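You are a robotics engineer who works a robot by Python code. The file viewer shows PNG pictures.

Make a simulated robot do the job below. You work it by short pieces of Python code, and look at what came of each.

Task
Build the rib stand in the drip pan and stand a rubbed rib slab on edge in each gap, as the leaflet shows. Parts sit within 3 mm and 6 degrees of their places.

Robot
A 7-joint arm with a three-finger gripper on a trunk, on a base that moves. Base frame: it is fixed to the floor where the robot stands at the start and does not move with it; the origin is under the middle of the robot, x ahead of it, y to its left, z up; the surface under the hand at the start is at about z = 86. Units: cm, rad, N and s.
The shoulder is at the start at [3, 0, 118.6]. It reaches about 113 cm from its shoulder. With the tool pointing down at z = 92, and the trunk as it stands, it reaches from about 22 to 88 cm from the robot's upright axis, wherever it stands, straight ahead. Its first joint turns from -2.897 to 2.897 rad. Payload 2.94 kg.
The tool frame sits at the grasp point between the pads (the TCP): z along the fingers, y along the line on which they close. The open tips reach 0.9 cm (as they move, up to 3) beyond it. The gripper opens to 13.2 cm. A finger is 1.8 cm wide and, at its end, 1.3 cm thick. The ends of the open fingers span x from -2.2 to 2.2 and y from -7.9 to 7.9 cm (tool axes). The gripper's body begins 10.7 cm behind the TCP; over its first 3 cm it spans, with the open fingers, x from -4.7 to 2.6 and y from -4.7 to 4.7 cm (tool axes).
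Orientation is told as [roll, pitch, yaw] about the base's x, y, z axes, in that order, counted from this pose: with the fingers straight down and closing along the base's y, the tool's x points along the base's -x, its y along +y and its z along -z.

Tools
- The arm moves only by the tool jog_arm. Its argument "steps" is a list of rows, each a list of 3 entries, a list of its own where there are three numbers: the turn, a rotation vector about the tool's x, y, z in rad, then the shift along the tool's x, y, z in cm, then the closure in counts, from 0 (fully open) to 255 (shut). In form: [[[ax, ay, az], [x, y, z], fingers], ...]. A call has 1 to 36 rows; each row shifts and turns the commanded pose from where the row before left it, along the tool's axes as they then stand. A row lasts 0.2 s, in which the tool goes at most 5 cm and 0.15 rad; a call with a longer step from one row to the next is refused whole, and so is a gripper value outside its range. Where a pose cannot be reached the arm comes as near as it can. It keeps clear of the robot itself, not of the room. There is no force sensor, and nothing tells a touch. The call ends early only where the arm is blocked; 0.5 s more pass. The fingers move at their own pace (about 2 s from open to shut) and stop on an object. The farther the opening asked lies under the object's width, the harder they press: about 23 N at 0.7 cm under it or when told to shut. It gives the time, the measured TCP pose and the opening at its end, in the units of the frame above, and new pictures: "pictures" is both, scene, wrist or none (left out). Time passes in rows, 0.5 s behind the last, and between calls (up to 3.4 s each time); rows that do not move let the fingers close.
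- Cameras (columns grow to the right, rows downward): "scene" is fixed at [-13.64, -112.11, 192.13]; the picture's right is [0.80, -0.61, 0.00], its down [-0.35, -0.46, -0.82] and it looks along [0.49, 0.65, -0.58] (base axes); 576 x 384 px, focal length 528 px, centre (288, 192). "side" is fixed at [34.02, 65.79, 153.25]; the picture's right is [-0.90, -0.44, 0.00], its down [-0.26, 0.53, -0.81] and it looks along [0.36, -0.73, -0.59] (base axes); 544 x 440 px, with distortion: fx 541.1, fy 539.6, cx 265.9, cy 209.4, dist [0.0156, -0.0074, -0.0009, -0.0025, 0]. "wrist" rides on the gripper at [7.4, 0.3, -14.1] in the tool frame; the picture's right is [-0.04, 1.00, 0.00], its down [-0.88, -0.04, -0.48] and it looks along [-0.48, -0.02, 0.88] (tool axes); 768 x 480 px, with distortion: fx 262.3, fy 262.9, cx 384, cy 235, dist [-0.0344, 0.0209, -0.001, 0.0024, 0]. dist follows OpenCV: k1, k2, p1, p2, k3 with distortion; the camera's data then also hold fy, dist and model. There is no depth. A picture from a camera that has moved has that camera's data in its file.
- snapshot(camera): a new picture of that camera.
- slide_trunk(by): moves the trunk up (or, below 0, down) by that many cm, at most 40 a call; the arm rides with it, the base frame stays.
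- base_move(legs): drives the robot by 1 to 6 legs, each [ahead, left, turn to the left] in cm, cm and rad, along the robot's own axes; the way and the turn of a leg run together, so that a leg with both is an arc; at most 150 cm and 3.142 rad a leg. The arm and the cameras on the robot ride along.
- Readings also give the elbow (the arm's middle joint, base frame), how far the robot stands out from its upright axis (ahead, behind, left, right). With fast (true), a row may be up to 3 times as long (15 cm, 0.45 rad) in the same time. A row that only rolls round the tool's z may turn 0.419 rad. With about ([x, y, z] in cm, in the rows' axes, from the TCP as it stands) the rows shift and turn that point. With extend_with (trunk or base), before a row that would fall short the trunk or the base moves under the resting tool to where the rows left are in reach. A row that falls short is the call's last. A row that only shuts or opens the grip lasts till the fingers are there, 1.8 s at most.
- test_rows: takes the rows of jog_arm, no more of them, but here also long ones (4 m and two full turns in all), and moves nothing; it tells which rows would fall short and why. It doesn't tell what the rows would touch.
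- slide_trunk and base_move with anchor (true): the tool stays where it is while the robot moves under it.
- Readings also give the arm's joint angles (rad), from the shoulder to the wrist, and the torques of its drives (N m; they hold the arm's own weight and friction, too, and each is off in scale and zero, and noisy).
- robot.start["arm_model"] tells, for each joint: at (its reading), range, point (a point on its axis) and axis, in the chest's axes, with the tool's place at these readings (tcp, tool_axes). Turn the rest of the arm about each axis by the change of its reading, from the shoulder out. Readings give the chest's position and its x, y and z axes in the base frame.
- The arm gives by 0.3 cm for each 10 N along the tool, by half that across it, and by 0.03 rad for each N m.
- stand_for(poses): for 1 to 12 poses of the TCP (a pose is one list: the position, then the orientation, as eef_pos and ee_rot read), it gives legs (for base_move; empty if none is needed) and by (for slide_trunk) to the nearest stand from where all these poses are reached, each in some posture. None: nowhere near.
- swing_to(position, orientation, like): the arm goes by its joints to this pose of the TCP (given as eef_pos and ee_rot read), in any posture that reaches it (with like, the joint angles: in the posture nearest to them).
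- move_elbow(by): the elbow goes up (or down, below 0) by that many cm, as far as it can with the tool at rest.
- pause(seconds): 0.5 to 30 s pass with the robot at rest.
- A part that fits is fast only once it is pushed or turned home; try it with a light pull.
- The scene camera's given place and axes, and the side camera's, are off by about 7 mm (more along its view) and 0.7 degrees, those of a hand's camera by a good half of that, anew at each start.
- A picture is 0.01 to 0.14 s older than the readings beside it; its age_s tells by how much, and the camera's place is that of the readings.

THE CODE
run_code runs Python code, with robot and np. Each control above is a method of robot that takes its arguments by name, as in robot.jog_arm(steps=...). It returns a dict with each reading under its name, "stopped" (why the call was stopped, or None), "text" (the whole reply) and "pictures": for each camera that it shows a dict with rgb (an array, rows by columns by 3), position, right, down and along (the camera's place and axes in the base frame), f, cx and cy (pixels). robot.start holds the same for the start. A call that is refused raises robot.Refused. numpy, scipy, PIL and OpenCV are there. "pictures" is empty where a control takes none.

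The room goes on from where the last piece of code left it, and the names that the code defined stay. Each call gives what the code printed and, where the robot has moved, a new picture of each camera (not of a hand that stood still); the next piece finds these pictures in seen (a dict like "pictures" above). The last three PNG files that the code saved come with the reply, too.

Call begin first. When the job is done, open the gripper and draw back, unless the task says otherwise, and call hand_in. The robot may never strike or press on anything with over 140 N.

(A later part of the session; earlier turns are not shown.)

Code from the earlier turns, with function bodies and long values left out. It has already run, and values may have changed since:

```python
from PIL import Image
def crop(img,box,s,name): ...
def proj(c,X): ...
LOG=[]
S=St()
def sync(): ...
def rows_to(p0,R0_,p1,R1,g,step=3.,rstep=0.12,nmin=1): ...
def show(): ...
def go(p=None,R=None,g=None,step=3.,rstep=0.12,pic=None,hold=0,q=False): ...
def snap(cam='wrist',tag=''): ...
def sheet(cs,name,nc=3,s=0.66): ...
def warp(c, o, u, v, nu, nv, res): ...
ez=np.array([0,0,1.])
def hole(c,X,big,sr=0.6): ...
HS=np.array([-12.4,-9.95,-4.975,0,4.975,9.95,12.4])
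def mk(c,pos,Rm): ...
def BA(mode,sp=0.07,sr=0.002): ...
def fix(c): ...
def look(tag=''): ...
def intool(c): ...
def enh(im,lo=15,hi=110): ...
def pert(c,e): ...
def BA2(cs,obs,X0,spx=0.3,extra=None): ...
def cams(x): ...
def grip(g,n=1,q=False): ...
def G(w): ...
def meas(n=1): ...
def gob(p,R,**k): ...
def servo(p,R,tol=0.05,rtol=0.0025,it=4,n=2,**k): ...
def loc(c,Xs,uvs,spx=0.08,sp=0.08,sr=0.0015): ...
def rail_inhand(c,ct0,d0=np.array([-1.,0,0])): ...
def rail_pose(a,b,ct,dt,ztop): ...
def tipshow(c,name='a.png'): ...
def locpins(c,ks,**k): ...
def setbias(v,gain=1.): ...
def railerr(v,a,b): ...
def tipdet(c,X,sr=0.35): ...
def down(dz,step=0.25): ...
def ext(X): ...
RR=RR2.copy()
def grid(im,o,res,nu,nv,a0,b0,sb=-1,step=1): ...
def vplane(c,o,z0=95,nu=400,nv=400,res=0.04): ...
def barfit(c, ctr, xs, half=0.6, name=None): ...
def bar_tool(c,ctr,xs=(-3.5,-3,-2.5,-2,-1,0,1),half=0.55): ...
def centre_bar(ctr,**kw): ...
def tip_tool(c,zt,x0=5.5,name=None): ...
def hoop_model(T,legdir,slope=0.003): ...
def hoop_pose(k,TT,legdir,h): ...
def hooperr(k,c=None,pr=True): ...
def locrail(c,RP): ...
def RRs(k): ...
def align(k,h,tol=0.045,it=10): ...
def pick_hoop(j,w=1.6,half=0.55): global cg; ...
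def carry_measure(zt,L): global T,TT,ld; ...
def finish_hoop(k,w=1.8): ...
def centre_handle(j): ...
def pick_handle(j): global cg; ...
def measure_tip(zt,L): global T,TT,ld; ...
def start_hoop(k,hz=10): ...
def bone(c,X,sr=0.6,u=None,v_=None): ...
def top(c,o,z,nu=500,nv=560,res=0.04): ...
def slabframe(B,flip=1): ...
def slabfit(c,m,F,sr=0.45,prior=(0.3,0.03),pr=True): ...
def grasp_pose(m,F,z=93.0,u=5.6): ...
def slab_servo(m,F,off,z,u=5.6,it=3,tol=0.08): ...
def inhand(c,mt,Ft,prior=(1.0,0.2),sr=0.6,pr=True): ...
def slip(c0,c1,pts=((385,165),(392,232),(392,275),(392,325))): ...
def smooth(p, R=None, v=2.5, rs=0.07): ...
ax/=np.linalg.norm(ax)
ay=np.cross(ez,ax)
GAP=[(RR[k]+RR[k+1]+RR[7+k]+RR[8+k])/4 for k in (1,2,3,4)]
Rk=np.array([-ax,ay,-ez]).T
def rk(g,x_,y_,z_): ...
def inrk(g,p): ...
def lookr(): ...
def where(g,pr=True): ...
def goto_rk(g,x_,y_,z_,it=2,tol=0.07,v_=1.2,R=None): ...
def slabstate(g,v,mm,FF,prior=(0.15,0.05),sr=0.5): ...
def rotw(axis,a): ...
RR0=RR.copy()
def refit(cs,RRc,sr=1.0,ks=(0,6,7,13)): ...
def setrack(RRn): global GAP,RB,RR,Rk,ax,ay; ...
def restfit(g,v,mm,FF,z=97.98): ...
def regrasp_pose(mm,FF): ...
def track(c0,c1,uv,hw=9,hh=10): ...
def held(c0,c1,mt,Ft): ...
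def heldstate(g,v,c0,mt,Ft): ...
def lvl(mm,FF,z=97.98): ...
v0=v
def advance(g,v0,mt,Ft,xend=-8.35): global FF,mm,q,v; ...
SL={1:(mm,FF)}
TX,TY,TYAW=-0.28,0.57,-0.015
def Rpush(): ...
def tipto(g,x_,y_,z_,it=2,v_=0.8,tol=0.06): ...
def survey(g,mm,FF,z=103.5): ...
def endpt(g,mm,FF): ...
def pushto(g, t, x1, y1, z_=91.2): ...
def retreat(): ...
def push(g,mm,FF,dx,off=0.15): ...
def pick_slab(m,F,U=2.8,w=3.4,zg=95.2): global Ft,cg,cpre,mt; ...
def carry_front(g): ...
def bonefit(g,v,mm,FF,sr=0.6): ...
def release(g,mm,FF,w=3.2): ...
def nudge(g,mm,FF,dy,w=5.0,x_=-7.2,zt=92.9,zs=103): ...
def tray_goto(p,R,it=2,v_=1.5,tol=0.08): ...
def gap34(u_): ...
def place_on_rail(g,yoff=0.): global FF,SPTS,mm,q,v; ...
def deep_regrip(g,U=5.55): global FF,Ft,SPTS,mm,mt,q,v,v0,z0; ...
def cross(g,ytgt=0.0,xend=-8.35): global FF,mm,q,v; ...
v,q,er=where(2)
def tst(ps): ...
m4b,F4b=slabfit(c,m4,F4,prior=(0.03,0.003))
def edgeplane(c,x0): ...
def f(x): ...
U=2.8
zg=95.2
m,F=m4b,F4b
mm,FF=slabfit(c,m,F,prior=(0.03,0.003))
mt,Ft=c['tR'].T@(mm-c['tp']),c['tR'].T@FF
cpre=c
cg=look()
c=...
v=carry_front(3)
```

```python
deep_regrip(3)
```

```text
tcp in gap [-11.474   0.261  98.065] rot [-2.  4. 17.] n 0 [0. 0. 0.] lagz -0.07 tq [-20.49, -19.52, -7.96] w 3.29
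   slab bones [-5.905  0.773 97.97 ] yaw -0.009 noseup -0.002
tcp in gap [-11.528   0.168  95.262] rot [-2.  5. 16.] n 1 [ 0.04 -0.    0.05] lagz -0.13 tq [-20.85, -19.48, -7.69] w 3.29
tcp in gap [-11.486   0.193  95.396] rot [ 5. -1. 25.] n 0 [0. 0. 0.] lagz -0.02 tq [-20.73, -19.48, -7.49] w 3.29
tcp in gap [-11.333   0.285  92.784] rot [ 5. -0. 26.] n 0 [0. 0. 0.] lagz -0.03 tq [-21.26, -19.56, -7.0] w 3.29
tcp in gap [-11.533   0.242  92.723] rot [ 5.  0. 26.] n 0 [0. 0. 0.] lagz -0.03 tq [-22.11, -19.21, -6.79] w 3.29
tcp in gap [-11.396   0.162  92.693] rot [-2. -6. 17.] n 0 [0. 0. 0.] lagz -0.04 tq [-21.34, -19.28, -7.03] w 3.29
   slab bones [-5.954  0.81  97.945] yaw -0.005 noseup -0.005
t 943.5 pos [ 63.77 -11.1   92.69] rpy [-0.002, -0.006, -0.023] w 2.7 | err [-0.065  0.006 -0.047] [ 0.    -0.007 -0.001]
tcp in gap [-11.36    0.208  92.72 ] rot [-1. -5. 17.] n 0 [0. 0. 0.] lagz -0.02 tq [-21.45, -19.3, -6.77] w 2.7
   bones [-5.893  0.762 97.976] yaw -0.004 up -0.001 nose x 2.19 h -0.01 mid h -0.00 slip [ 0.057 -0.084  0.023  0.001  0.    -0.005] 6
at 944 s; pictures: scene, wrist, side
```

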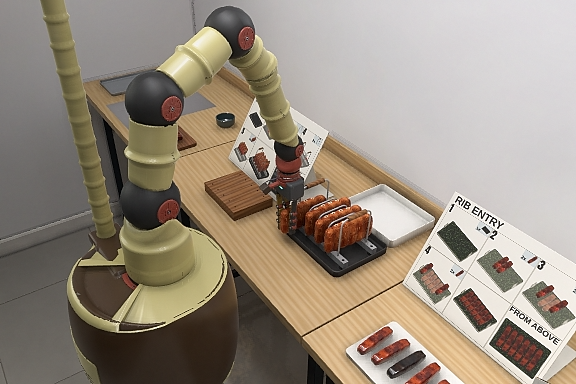

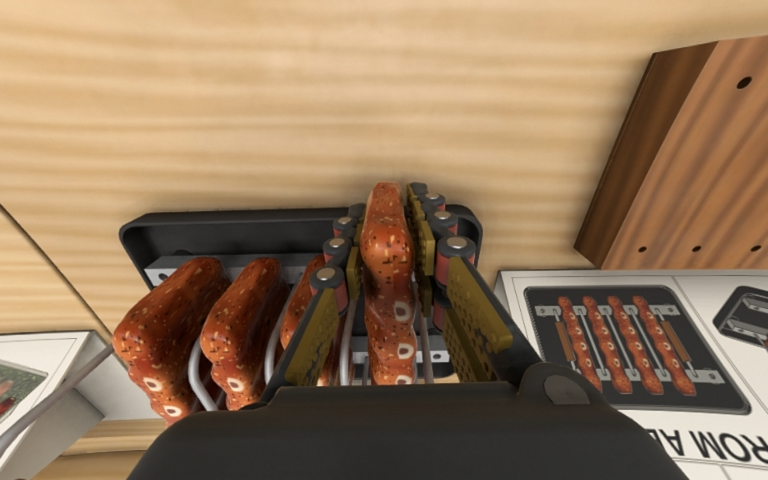

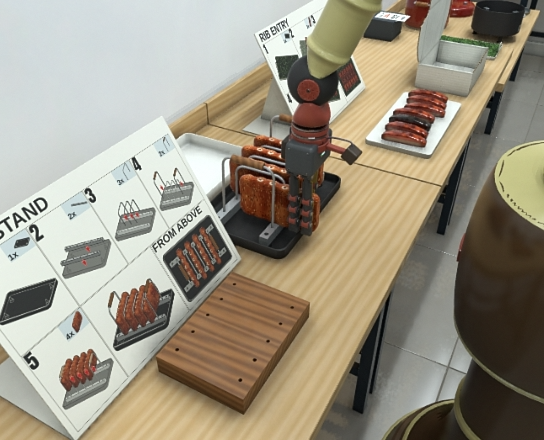

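```python
ok=cross(3,0.16);print(ok)
```

```text
tcp in gap [-11.566   0.063  92.624] rot [ -7. -29.  18.] n 1 [ 0.01 -0.06 -0.  ] lagz 0.09 tq [-19.88, -18.48, -6.98] w 2.7
   bones [-6.282  0.696 98.037] yaw -0.001 up 0.031 nose x 2.09 h 0.32 mid h 0.07 slip [ 0.051 -0.08   0.035  0.007 -0.008 -0.007] 6
tcp in gap [-10.905   0.141  92.569] rot [ -4. -26.  19.] n 1 [-0.01 -0.13 -0.04] lagz 0.03 tq [-21.3, -19.27, -7.18] w 2.64
   bones [-5.725  0.858 98.028] yaw 0.001 up 0.044 nose x 2.76 h 0.42 mid h 0.07 slip [ 0.063 -0.074  0.048  0.019 -0.023 -0.008] 6
tcp in gap [-10.506   0.149  92.588] rot [ -6. -26.  18.] n 1 [ 0.01 -0.08 -0.  ] lagz 0.05 tq [-21.41, -19.08, -7.49] w 2.64
   bones [-5.322  0.869 98.041] yaw -0.002 up 0.043 nose x 3.15 h 0.43 mid h 0.08 slip [ 0.062 -0.069  0.049  0.019 -0.023 -0.007] 6
tcp in gap [-10.022   0.171  92.697] rot [ -5. -25.  19.] n 0 [0. 0. 0.] lagz 0.16 tq [-21.2, -18.94, -7.2] w 2.64
   bones [-4.831  0.89  98.145] yaw -0.002 up 0.042 nose x 3.63 h 0.53 mid h 0.19 slip [ 0.063 -0.073  0.049  0.021 -0.023 -0.006] 6
tcp in gap [-9.375  0.252 92.725] rot [ -4. -27.  20.] n 0 [0. 0. 0.] lagz 0.19 tq [-20.51, -19.11, -7.93] w 2.64
   bones [-4.195  0.965 98.182] yaw -0.002 up 0.044 nose x 4.29 h 0.58 mid h 0.23 slip [ 0.063 -0.08   0.049  0.022 -0.023 -0.004] 6
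tcp in gap [-9.003  0.136 92.699] rot [ -4. -28.  20.] n 0 [0. 0. 0.] lagz 0.16 tq [-20.41, -19.14, -8.12] w 2.64
   bones [-3.834  0.847 98.173] yaw -0.002 up 0.046 nose x 4.66 h 0.59 mid h 0.21 slip [ 0.062 -0.064  0.044  0.02  -0.024 -0.004] 6
tcp in gap [-8.316  0.253 92.705] rot [ -4. -28.  19.] n 0 [0. 0. 0.] lagz 0.17 tq [-19.79, -18.38, -7.86] w 2.64
   bones [-2.811  0.861 97.993] yaw -0.025 up 0.002 nose x 5.29 h 0.04 mid h 0.02 slip [ 0.045 -0.038 -0.004  0.018  0.02   0.017] 6
True
at 950 s; pictures: scene, wrist, side
```

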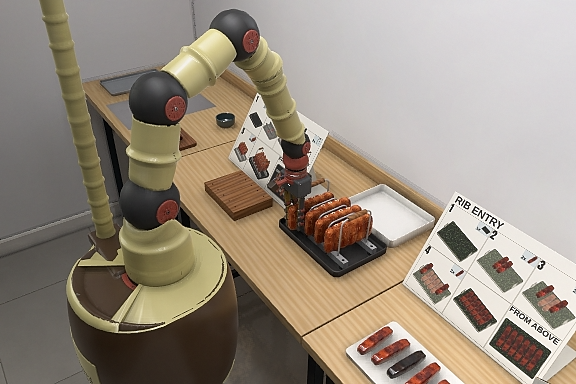

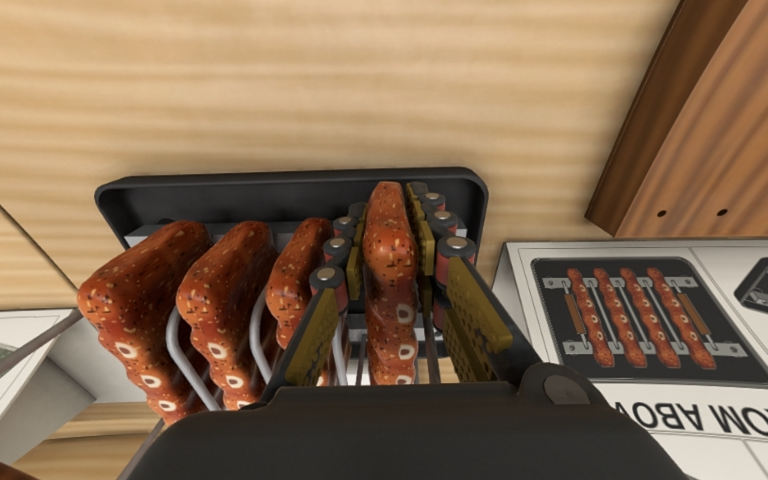

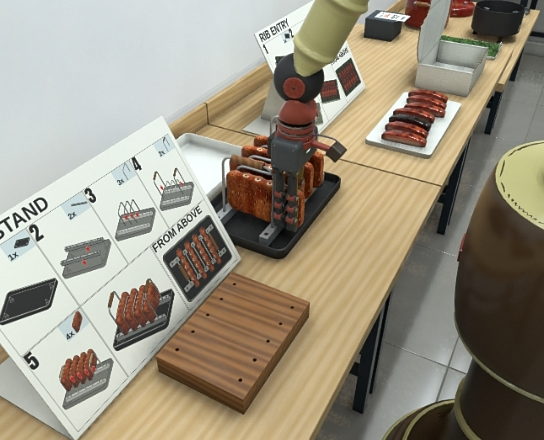

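```python
print(S.lagz0)
for i in range(4):
    lz=v['tp'][2]-S.cp[2]-S.lagz0
    if abs(q[1]-0.11)<0.05: break
    go(S.cp+[0,0,max(0,lz-0.14)]-ay*np.clip(0.7*(q[1]-0.11),-.12,.12),step=0.2,hold=1,q=True);v,q,er=where(3);mm,FF,nose=heldstate(3,v,v0,mt,Ft)
mm,FF=release(3,mm,FF)
```

```text
-0.01783676200737716
tcp in gap [-8.222  0.189 92.797] rot [ -3. -27.  21.] n 0 [0. 0. 0.] lagz 0.21 tq [-20.3, -17.74, -7.0] w 2.64
   bones [-2.712  0.798 98.08 ] yaw -0.024 up 0.000 nose x 5.37 h 0.11 mid h 0.11 slip [ 0.049 -0.033 -0.007  0.018  0.021  0.018] 6
tcp in gap [-8.096  0.151 92.769] rot [  0. -27.  19.] n 0 [0. 0. 0.] lagz 0.09 tq [-20.9, -17.71, -6.49] w 2.64
   bones [-2.578  0.737 98.045] yaw -0.025 up -0.001 nose x 5.50 h 0.07 mid h 0.07 slip [ 0.046 -0.033 -0.004  0.018  0.021  0.018] 6
t 952.4 pos [ 66.97 -11.38  92.56] rpy [0.0, -0.026, -0.022] w 3.19 | err [-0.057 -0.018 -0.115] [ 0.003  0.001 -0.   ]
tcp in gap [-8.252  0.032 92.626] rot [ -2. -26.  20.] n 0 [0. 0. 0.] lagz -0.05 tq [-22.44, -20.03, -7.51] w 3.19
tcp in gap [ -8.676  -0.042 101.492] rot [ -3. -29.  19.] n 0 [0. 0. 0.] lagz -0.18 tq [-20.1, -20.32, -9.26] w 3.19
tcp in gap [ -9.31    0.346 103.38 ] rot [ 0. -3.  0.] n 0 [0. 0. 0.] lagz -0.30 tq [-19.86, -20.37, -9.45] w 3.19
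   slab bones [-2.509  0.533 97.963] yaw -0.022 noseup -0.002
   slab bones [-2.511  0.532 97.964] yaw -0.022 noseup -0.002
at 956 s; pictures: scene, wrist, side
```

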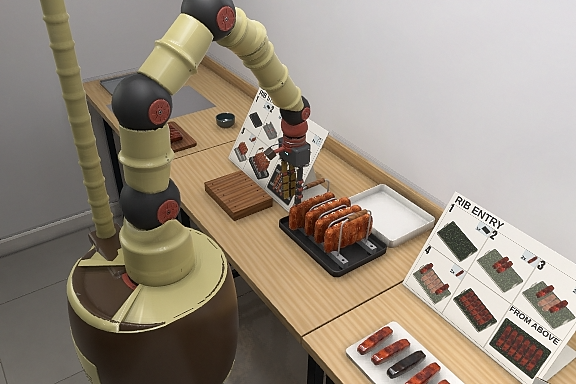

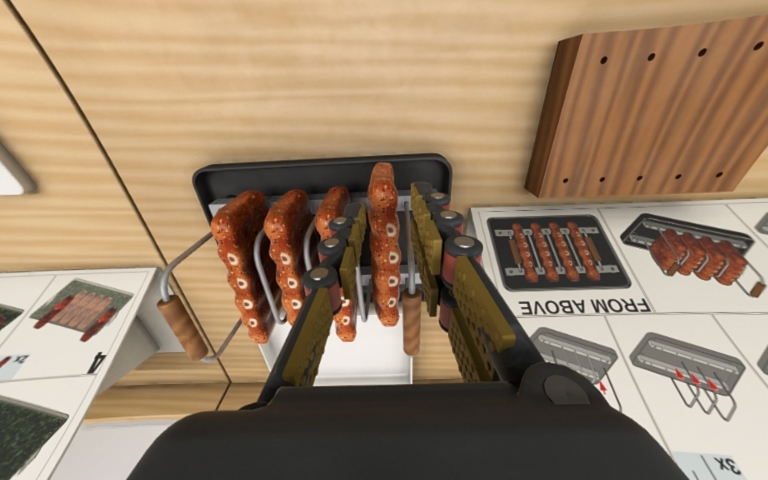

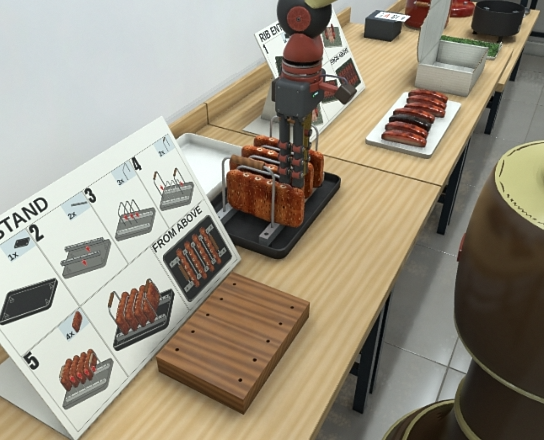

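```python
v=lookr()
for k in (0,1,2):
    print(k,inrk(k,SL[k][0]))
    try: restfit(k,v,*SL[k])
    except Exception as e: print('no fit',e)
mm,FF=push(3,mm,FF,TX-inrk(3,mm)[0]-0.12,off=0.2)
v=lookr()
for k in (0,1,2):
    print(k,inrk(k,SL[k][0]))
    try: restfit(k,v,*SL[k])
    except Exception as e: print('no fit',e)
```

```text
0 [-0.311  0.549 97.978]
   slab bones [-0.182  0.571 97.973] yaw -0.065 noseup -0.001
1 [-0.174  0.579 97.976]
   slab bones [-0.036  0.599 97.98 ] yaw -0.047 noseup 0.000
2 [-0.325  0.542 97.979]
   slab bones [-0.199  0.601 97.978] yaw -0.034 noseup -0.000
tcp in gap [-14.419  -1.95  102.915] rot [ -11. -198.    0.] n 1 [-0.01 -0.01 -0.  ] lagz -0.20 tq [-14.23, -18.56, -8.8] w 2.97
   tip [-11.71    0.162 100.597]
tcp in gap [-14.41   -1.997  93.772] rot [ -12. -196.   -0.] n 1 [-0.03 -0.03 -0.  ] lagz -0.04 tq [-16.75, -18.77, -6.54] w 2.97
tcp in gap [-14.237  -2.036  93.523] rot [ -11. -197.    0.] n 1 [-0.04 -0.02 -0.02] lagz -0.09 tq [-17.39, -18.49, -6.95] w 2.97
   tip [-11.532   0.077  91.201]
tcp in gap [-13.829  -2.037  93.514] rot [ -11. -196.    1.] n 1 [-0.12 -0.05 -0.06] lagz -0.10 tq [-16.9, -19.05, -6.42] w 2.97
   tip [-11.125   0.075  91.19 ]
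   tip [-10.576   0.103  91.135] lagx -0.26 1 [-0.058 -0.016] [-17.98, -19.33, -7.48]
   tip [-9.963  0.12  91.137] lagx -0.24 1 [-0.042  0.014] [-18.08, -19.14, -7.34]
   tip [-9.302  0.092 91.209] lagx -0.18 1 [-0.03   0.017] [-18.19, -19.6, -7.38]
   tip [-8.754  0.098 91.272] lagx -0.23 1 [-0.075 -0.024] [-19.03, -19.07, -7.18]
   tip [-8.628  0.174 91.264] lagx -0.27 1 [0.001 0.001] [-18.56, -19.05, -7.4]
   tip [-8.467 -0.008 91.134] lagx -0.17 1 [-0.055 -0.014] [-18.57, -19.52, -7.11]
tcp in gap [ -9.482   0.421 103.358] rot [-0. -1.  3.] n 0 [0. 0. 0.] lagz -0.25 tq [-20.07, -19.85, -8.92] w 2.97
   slab bones [-0.309  0.618 97.977] yaw 0.009 noseup -0.001
   slab bones [-0.309  0.618 97.977] yaw 0.009 noseup -0.000
end - tip [ 0.214 -0.045]
0 [-0.311  0.549 97.978]
   slab bones [-0.212  0.618 97.977] yaw -0.064 noseup -0.001
1 [-0.174  0.579 97.976]
   slab bones [-0.075  0.656 97.979] yaw -0.046 noseup -0.000
2 [-0.325  0.542 97.979]
   slab bones [-0.254  0.869 97.981] yaw -0.081 noseup 0.000
at 973 s; pictures: scene, wrist, side
```

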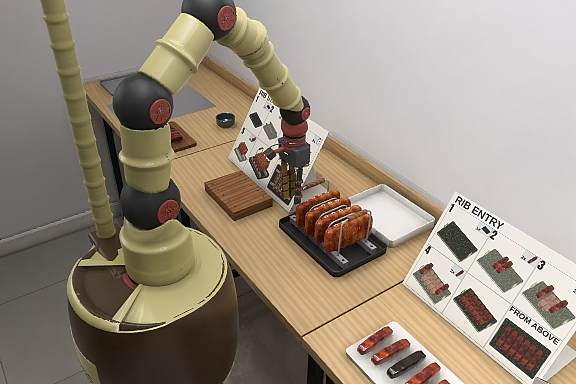

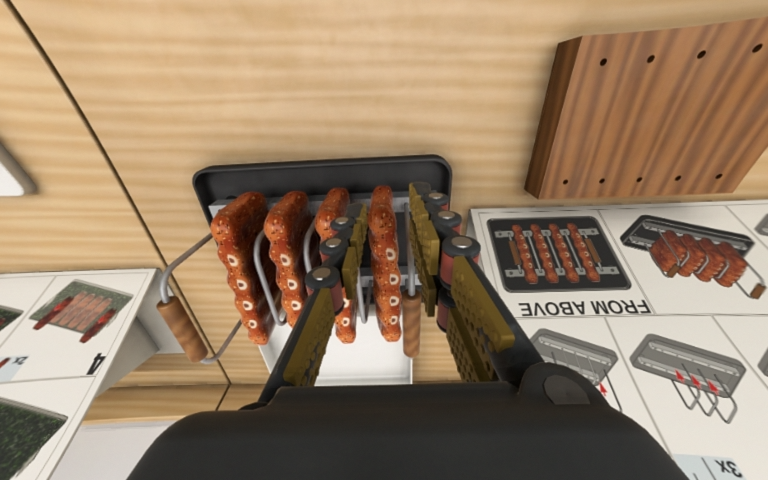

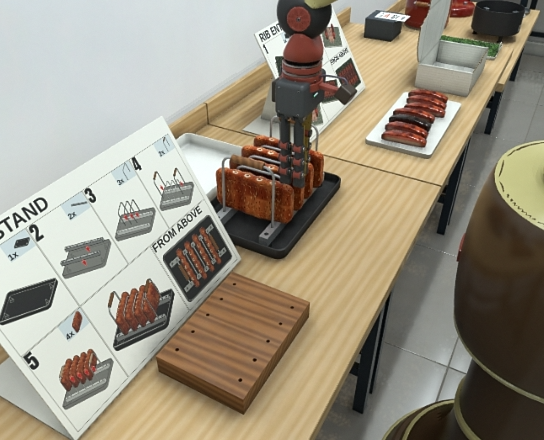

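```python
SL[3]=(mm.copy(),FF.copy())
CEN=(GAP[1]+GAP[2])/2*[1,1,0]
smooth(rk(3,-9.5,0.3,110),Rk,v=1.5);grip(0,2,q=True)
VS=[]
for dx,dy,z in ((-6,0,108),(0,0,108),(5,0,108),(2,6,109),(2,-6,109)):
    smooth(CEN+ax*dx+ay*dy+ez*z,Rk,v=2);robot.pause(seconds=0.5);v=lookr();VS.append(v);print(dx,dy,'n',v['n'],v['e'].round(3))
    for k in range(4):
        try: restfit(k,v,*SL[k])
        except Exception as e: print('no fit',e)
crop(VS[1]['rgb'],(234,90,534,350),3.5,'a.png');crop(VS[2]['rgb'],(234,40,534,300),3.5,'b.png')
```

```text
-6 0 n 3 [ 0.052  0.007 -0.004  0.001  0.    -0.001]
   slab bones [-0.318  0.503 97.972] yaw -0.064 noseup -0.001
   slab bones [-0.166  0.537 97.973] yaw -0.049 noseup -0.001
   slab bones [-0.315  0.484 97.974] yaw -0.018 noseup -0.001
   slab bones [-0.369  0.537 97.983] yaw 0.017 noseup 0.001
0 0 n 1 [-0.065 -0.058 -0.003 -0.001  0.001 -0.001]
   slab bones [-0.324  0.518 97.979] yaw -0.064 noseup -0.000
   slab bones [-0.181  0.552 97.979] yaw -0.050 noseup -0.000
   slab bones [-0.33   0.509 97.977] yaw -0.020 noseup -0.000
   slab bones [-0.39   0.532 97.979] yaw 0.006 noseup -0.000
5 0 n 1 [ 0.006  0.022  0.01   0.    -0.    -0.   ]
   slab bones [-0.275  0.459 97.991] yaw -0.059 noseup 0.000
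   slab bones [-0.132  0.495 97.983] yaw -0.046 noseup -0.000
   slab bones [-0.282  0.449 97.988] yaw -0.017 noseup 0.000
   slab bones [-0.353  0.52  97.989] yaw 0.005 noseup -0.000
2 6 n 1 [-0.018 -0.05  -0.009 -0.001  0.     0.   ]
   slab bones [-0.295  0.57  97.98 ] yaw -0.064 noseup -0.000
   slab bones [-0.156  0.595 97.981] yaw -0.048 noseup -0.000
   slab bones [-0.306  0.534 97.976] yaw -0.018 noseup -0.000
   slab bones [-0.371  0.536 97.976] yaw 0.006 noseup -0.000
2 -6 n 0 [0. 0. 0. 0. 0. 0.]
   slab bones [-0.195  0.48  97.983] yaw -0.062 noseup 0.000
   slab bones [-0.055  0.518 97.983] yaw -0.046 noseup -0.000
   slab bones [-0.21   0.47  97.982] yaw -0.017 noseup -0.000
   slab bones [-0.282  0.54  97.96 ] yaw 0.025 noseup -0.002
at 989 s; pictures: scene, wrist, side, a.png, b.png
```

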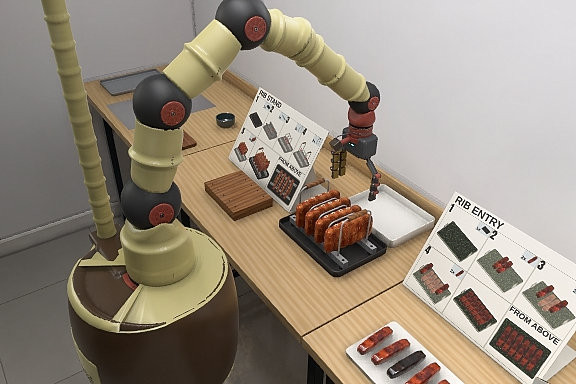

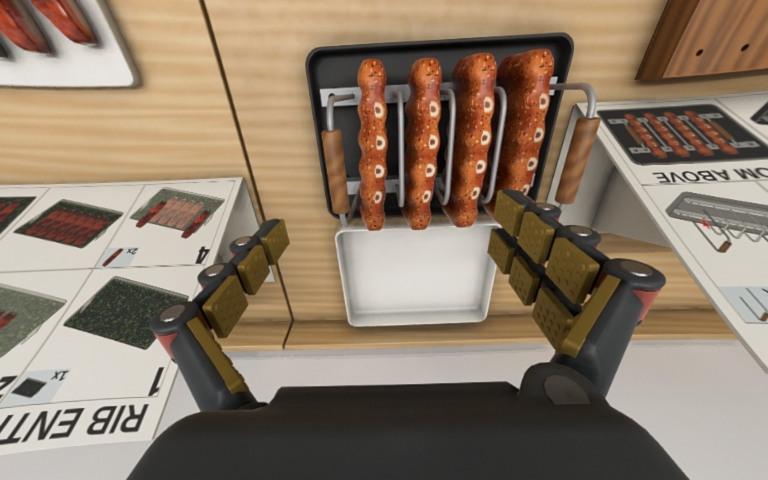

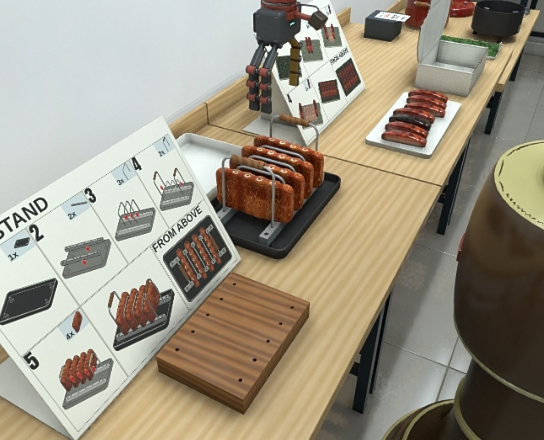

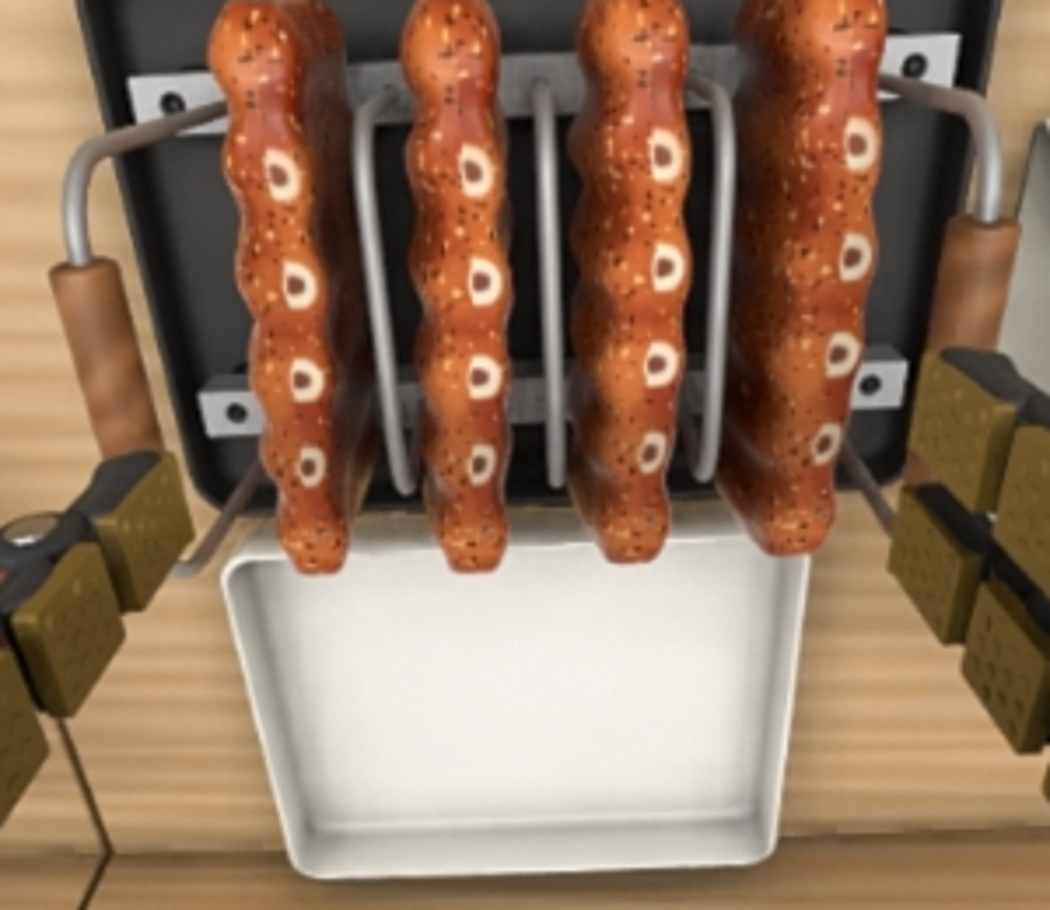

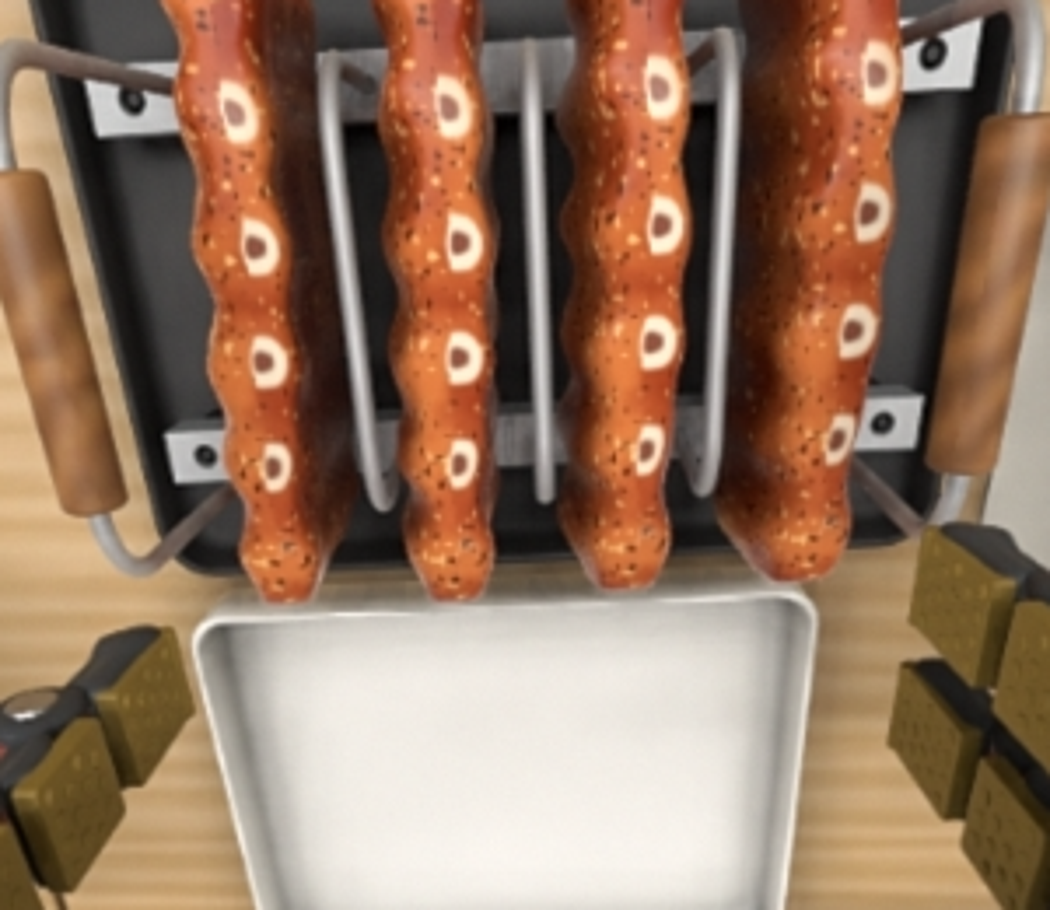

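```python
from PIL import ImageDraw
def overlay(c,box,s,name):
    im=Image.fromarray(c['rgb']).crop(box);im=im.resize((int(im.width*s),int(im.height*s)),Image.BICUBIC);d=ImageDraw.Draw(im)
    def P(X): return [tuple(((u+0.5)-box[:2])*s) for u in proj(c,X)]
    for k in range(1,6):
        cen=(RR[k]+RR[7+k])/2*[1,1,0];z=101.7 if k in(1,5) else 97.45
        for u in P([cen+ax*x_+ez*z for x_ in np.linspace(-3.5,3.5,8)]): d.ellipse([u[0]-2,u[1]-2,u[0]+2,u[1]+2],fill=(0,0,255))
        for sx in(-5.5,5.5):
            for u in P([cen+ax*sx+ez*z_ for z_ in np.linspace(89.2,z-2,6)]): d.ellipse([u[0]-1.5,u[1]-1.5,u[0]+1.5,u[1]+1.5],fill=(0,255,0))
    for u in P(RR[[0,6,7,13]]): d.ellipse([u[0]-2,u[1]-2,u[0]+2,u[1]+2],fill=(255,0,0))
    im.save(name)
overlay(VS[0],(234,120,534,350),3.8,'a.png');overlay(VS[3],(150,30,480,270),3.6,'b.png');overlay(VS[4],(290,30,620,270),3.6,'c.png')
```

```text
at 989 s; pictures: a.png, b.png, c.png
```

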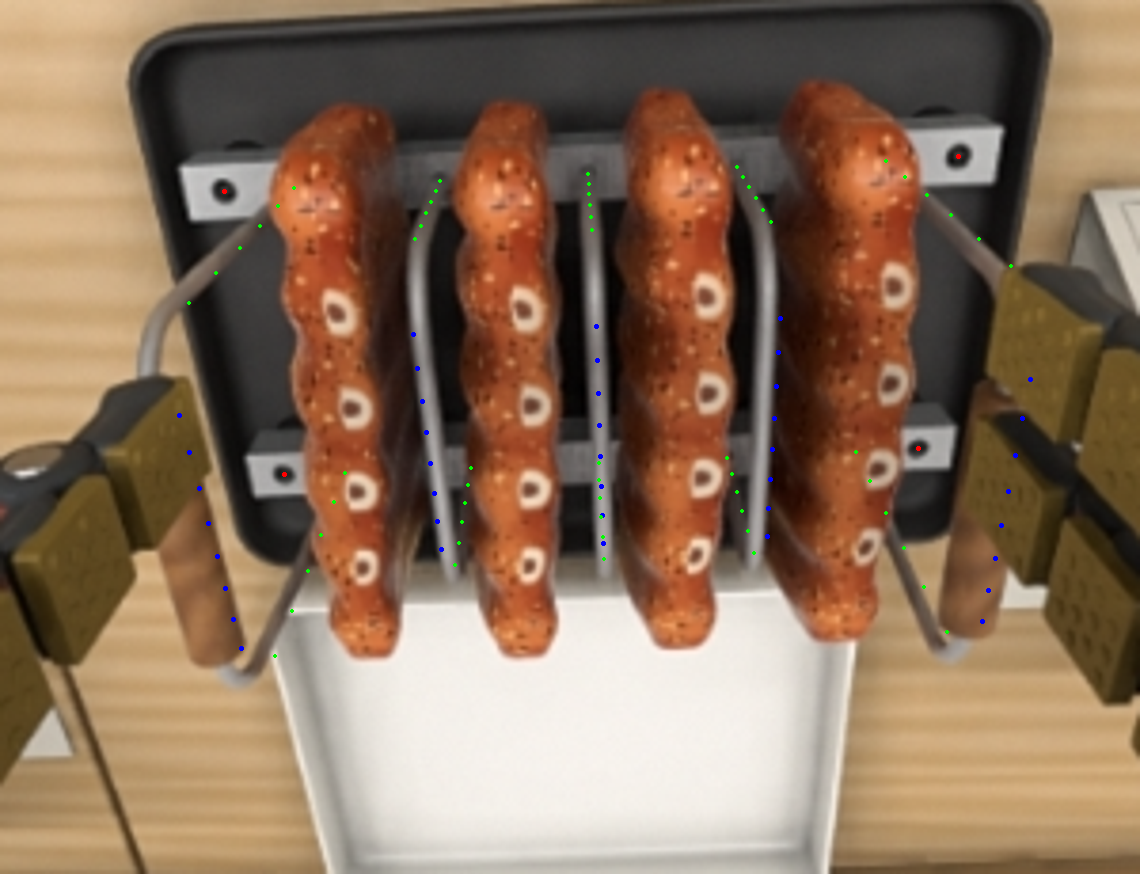

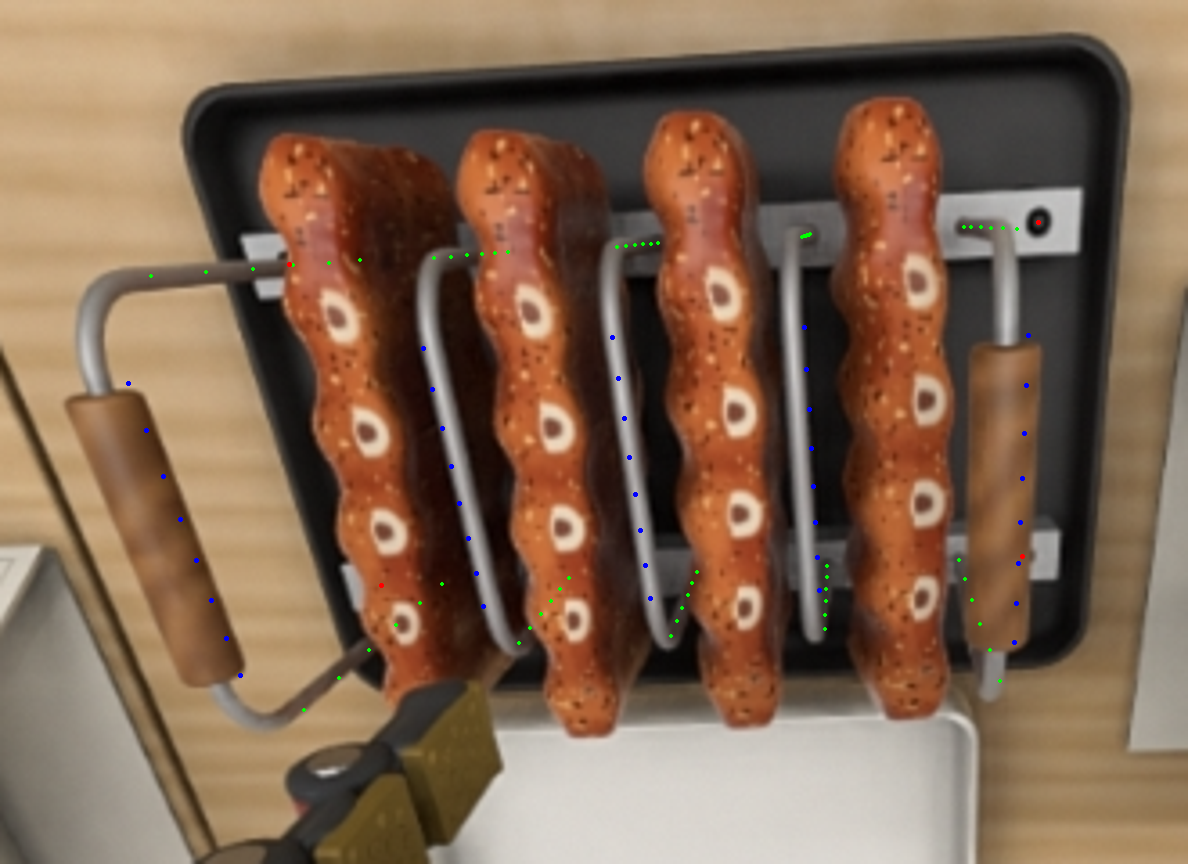

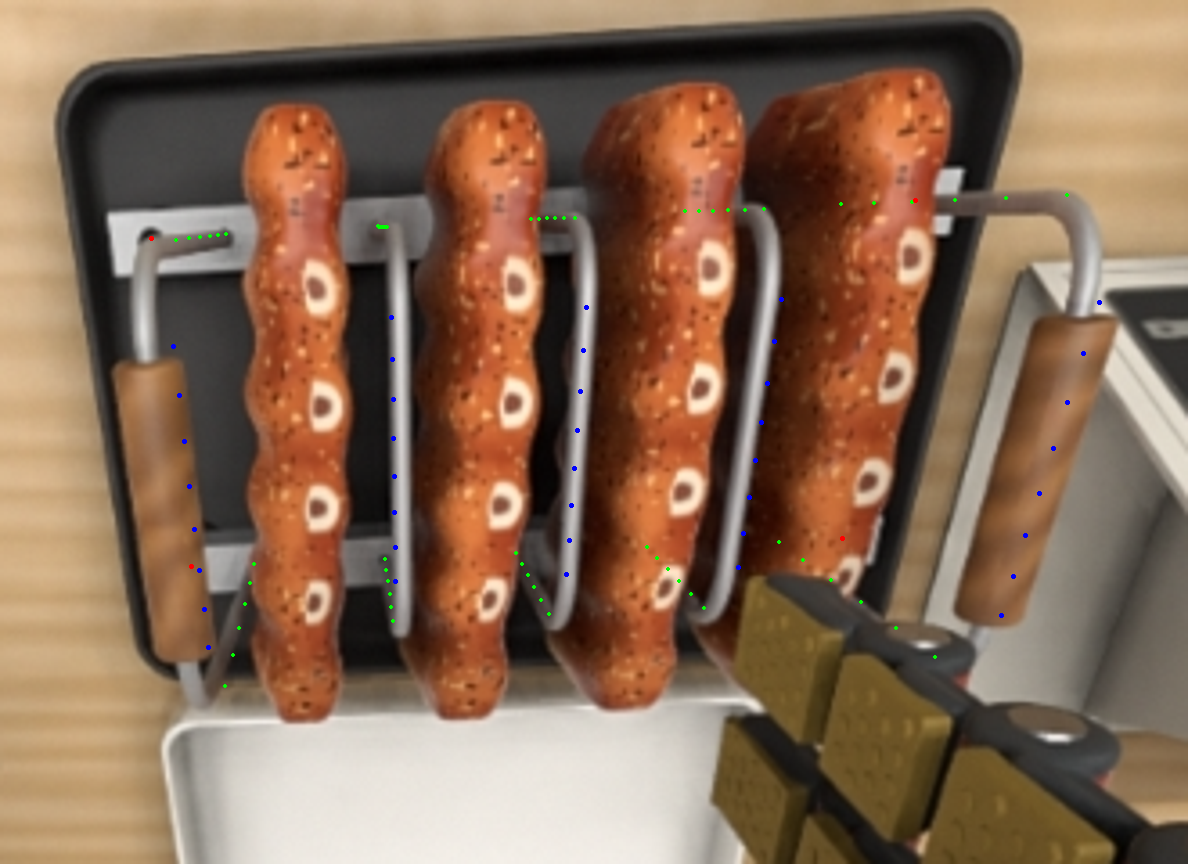

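```python
from scipy.ndimage import map_coordinates,gaussian_filter1d
def prof(c,cen,z,xs,ys):
    X=np.array([[cen+ax*x_+ay*y_+ez*z for y_ in ys] for x_ in xs]);uv=proj(c,X.reshape(-1,3))
    return np.stack([map_coordinates(c['rgb'][...,i].astype(float),[uv[:,1],uv[:,0]],order=3) for i in range(3)],-1).reshape(len(xs),len(ys),3)
ys=np.arange(-1.8,1.8001,0.02)
rowsI=[]
for c_ in VS:
    row=[]
    for k in range(1,6):
        cen=(RR[k]+RR[7+k])/2*[1,1,0];z=101.7 if k in(1,5) else 97.45
        im=prof(c_,cen,z,np.arange(-6,6,0.06),ys).clip(0,255);im[:,90]=[0,0,255]
        for j in (65,115): im[::8,j]=[0,255,0]
        row+= [im,np.zeros((im.shape[0],6,3))]
    rowsI+=[np.concatenate(row,1),np.zeros((6,5*(len(ys)+6),3))]
Image.fromarray(np.concatenate(rowsI,0).astype(np.uint8)).save('a.png')
print([ (c_['position']-CEN).round(1) for c_ in VS])
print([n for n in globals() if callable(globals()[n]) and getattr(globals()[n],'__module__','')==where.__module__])
```

```text
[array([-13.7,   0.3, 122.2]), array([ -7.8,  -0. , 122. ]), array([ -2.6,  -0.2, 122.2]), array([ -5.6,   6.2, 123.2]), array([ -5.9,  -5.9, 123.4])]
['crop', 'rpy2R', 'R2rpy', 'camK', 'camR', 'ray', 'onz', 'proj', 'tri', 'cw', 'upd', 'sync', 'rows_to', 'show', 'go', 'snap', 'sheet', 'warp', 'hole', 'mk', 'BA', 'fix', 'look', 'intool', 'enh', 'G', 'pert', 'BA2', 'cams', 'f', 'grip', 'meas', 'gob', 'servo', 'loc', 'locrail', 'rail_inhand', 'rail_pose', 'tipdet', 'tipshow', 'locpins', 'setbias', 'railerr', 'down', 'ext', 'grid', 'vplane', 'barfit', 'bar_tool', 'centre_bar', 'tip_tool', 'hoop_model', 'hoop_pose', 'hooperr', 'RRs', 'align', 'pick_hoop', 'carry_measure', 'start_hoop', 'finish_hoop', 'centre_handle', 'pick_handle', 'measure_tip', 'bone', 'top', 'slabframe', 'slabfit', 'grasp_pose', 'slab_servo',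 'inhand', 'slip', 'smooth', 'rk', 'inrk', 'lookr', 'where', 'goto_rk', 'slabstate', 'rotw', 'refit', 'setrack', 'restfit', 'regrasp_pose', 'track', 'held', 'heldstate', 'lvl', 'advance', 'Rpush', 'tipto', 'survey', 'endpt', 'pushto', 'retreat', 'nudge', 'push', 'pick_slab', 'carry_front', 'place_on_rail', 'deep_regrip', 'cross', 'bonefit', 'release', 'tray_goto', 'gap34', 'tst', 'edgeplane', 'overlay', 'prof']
at 989 s; pictures: a.png
```

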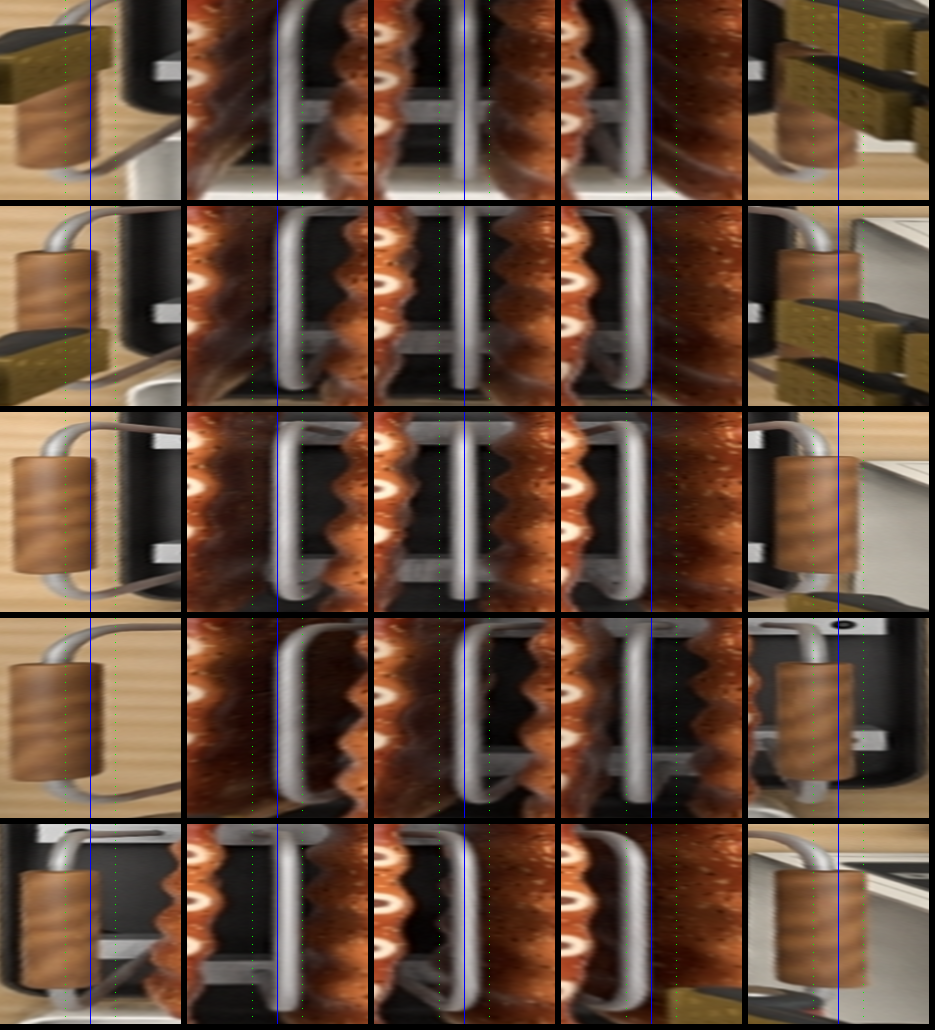

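```python
out=[]
for c_ in LOG:
    if c_['cam']=='wrist':
        p=c_['p']
        if 55<p[0]<100 and -40<p[1]<0 and p[2]>102.5: out.append((c_['i'],p.round(0).astype(int).tolist(),round(c_['w'],1)))
print(len(out));print(out)
```

```text
84
[(0, [62, -7, 119], 13.2), (146, [71, -8, 107], 1.8), (215, [74, -29, 106], 1.5), (216, [74, -29, 106], 1.5), (217, [74, -29, 105], 1.5), (218, [74, -29, 105], 1.5), (219, [74, -29, 105], 1.5), (220, [74, -29, 105], 1.5), (221, [74, -29, 105], 1.5), (222, [74, -29, 105], 1.5), (223, [74, -29, 105], 1.5), (224, [74, -29, 104], 1.5), (225, [74, -29, 104], 1.5), (226, [74, -29, 103], 1.5), (227, [74, -29, 103], 1.5), (228, [74, -29, 103], 1.5), (229, [74, -29, 103], 1.5), (230, [74, -29, 103], 1.5), (231, [74, -29, 103], 1.5), (241, [75, -9, 106], 1.4), (242, [75, -9, 105], 1.4), (243, [75, -9, 105], 1.4), (244, [75, -9, 105], 1.4), (245, [75, -9, 105], 1.4), (246, [75, -9, 105], 1.4), (247, [75, -9, 105], 1.4), (248, [75, -9, 105], 1.4), (249, [75, -9, 105], 1.4), (250, [75, -9, 105], 1.4), (251, [75, -9, 105], 1.4), (252, [75, -9, 105], 1.4), (253, [74, -9, 104], 1.4), (254, [75, -9, 104], 1.4), (255, [75, -9, 104], 1.4), (256, [75, -9, 103], 1.4), (257, [75, -9, 103], 1.4), (258, [75, -9, 103], 1.4), (259, [75, -9, 103], 1.4), (260, [75, -9, 103], 1.4), (261, [80, -22, 110], 13.2), (262, [91, -23, 105], 13.2), (263, [76, -19, 110], 13.2), (264, [88, -25, 104], 9.0), (265, [93, -22, 103], 9.0), (266, [97, -30, 103], 9.0), (268, [97, -22, 104], 9.0), (269, [91, -16, 104], 9.0), (270, [98, -16, 104], 9.0), (301, [94, -20, 118], 2.8), (368, [65, -21, 103], 3.0), (369, [60, -23, 103], 3.0), (380, [65, -21, 104], 3.0), (381, [67, -21, 103], 5.0), (392, [65, -21, 104], 5.0), (393, [62, -23, 103], 3.0), (401, [65, -21, 103], 3.0), (402, [91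, -21, 104], 3.6), (416, [89, -22, 114], 2.8), (464, [65, -26, 104], 3.2), (465, [60, -28, 103], 3.0), (472, [65, -26, 103], 3.0), (473, [65, -26, 103], 3.0), (474, [65, -26, 107], 3.0), (475, [67, -23, 107], 10.0), (484, [65, -26, 104], 4.0), (485, [65, -21, 103], 4.0), (535, [94, -19, 114], 2.8), (584, [65, -16, 104], 3.2), (585, [60, -18, 103], 3.0), (595, [65, -16, 104], 3.0), (596, [96, -23, 106], 3.4), (612, [97, -23, 104], 2.8), (613, [97, -23, 104], 2.8), (614, [97, -23, 114], 2.8), (650, [66, -11, 103], 3.2), (651, [66, -11, 103], 3.2), (652, [61, -13, 103], 3.0), (662, [66, -11, 103], 3.0), (663, [66, -11, 103], 3.0), (664, [69, -19, 108], 13.1), (665, [75, -19, 108], 13.1), (666, [80, -20, 108], 13.1), (667, [77, -13, 109], 13.1), (668, [76, -25, 109], 13.1)]
at 989 s; pictures: none, as the robot has not moved
```

```python
def strip(c_,RRx):
    global ax,ay
    a0,b0=ax,ay
    ax=(RRx[8:13]-RRx[1:6]).mean(0)*[1,1,0];ax/=np.linalg.norm(ax);ay=np.cross(ez,ax)
    row=[]
    for k in range(1,6):
        cen=(RRx[k]+RRx[7+k])/2*[1,1,0];z=101.7 if k in(1,5) else 97.45
        im=prof(c_,cen,z,np.arange(-6,6,0.08),ys).clip(0,255);im[:,90]=[0,0,255]
        for j in (65,115): im[::8,j]=[0,255,0]
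        row+= [im,np.zeros((im.shape[0],6,3))]
    ax,ay=a0,b0
    return np.concatenate([np.concatenate(row,1),np.zeros((6,5*(len(ys)+6),3))],0)
L=[strip(fix(LOG[i]),RR0 if i<320 else RR) for i in (261,263,401,475,485,595,663)]
Image.fromarray(np.concatenate(L,0).astype(np.uint8)).save('a.png')
```

```text
at 989 s; pictures: a.png
```

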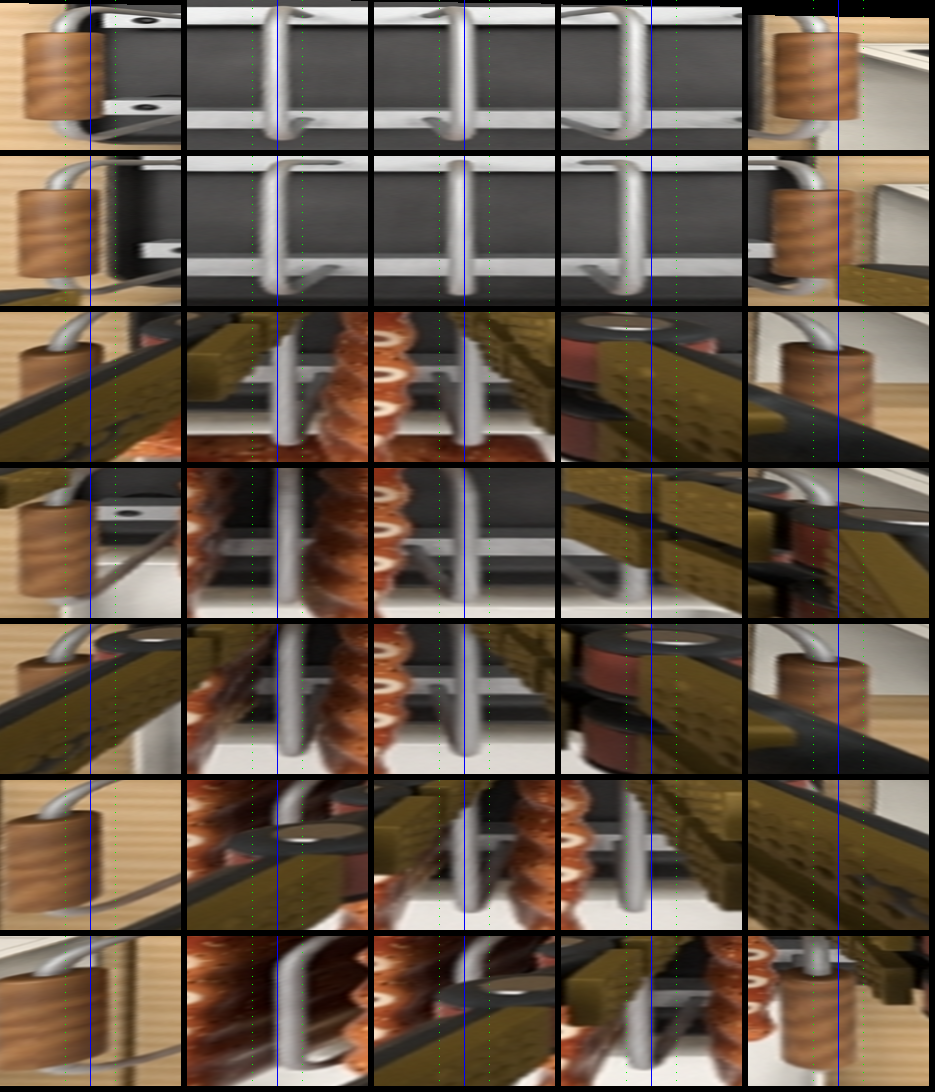

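```python
def hc(k): return (RR[k]+RR[7+k])/2*[1,1,0]
def hmeas(k,v,name='a.png',xs=np.arange(-3.0,-1.6,0.1)):
    im=prof(v,hc(k),101.7,xs,ys).mean(0);s=gaussian_filter1d(im[:,0]-im[:,2],1.5);ds=np.gradient(s)
    W=76;sc=[max(ds[i]-ds[i+w_] for w_ in range(W-3,W+6) if i+w_<len(ds)) for i in range(len(ds)-W)]
    i=int(np.argmax(sc));w_=max((w for w in range(W-3,W+6) if i+w<len(ds)),key=lambda w:ds[i]-ds[i+w])
    y_=(ys[i]+ys[i+w_])/2
    if name:
        st=prof(v,hc(k),101.7,np.arange(-7,5,0.03),ys).clip(0,255);st[:,90]=[0,0,255]
        for j in (i,i+w_): st[::4,j]=[0,255,0]
        HS.append(st);Image.fromarray(np.concatenate(HS[-7:],1).astype(np.uint8)).save(name)
    return y_,w_*0.02
def hwhere(k):
    v=lookr();d=v['tp']-hc(k);y_,dia=hmeas(k,v)
    print('tcp %.2f %.2f %.2f'%(d@ax,d@ay,d[2]),'n',v['n'],v['e'][:3].round(2),'w',S.r['grip_width'],'pad %.2f'%(d@ay-S.r['grip_width']/2),'handle y %.2f dia %.2f'%(y_,dia));return v,y_
HS=[]
smooth(hc(1)+ay*1.5+ez*109,Rk,v=1.5);grip(G(7.0),2,q=True);v,y_=hwhere(1);setbias(v)
smooth(hc(1)+ay*1.5+ez*106.5,Rk,v=1.0);v,y_=hwhere(1)
smooth(hc(1)+ay*1.5+ez*103.5,Rk,v=0.8);v,y_=hwhere(1)
```

```text
tcp -0.17 1.26 109.10 n 1 [-0.02 -0.05  0.  ] w 6.97 pad -2.23 handle y -0.54 dia 1.48
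tcp 0.05 1.55 106.49 n 1 [-0.02 -0.03  0.  ] w 6.97 pad -1.94 handle y -0.56 dia 1.52
tcp -0.05 1.64 103.60 n 1 [-0.01  0.03 -0.01] w 6.97 pad -1.85 handle y -0.58 dia 1.52
at 994 s; pictures: scene, wrist, side, a.png
```

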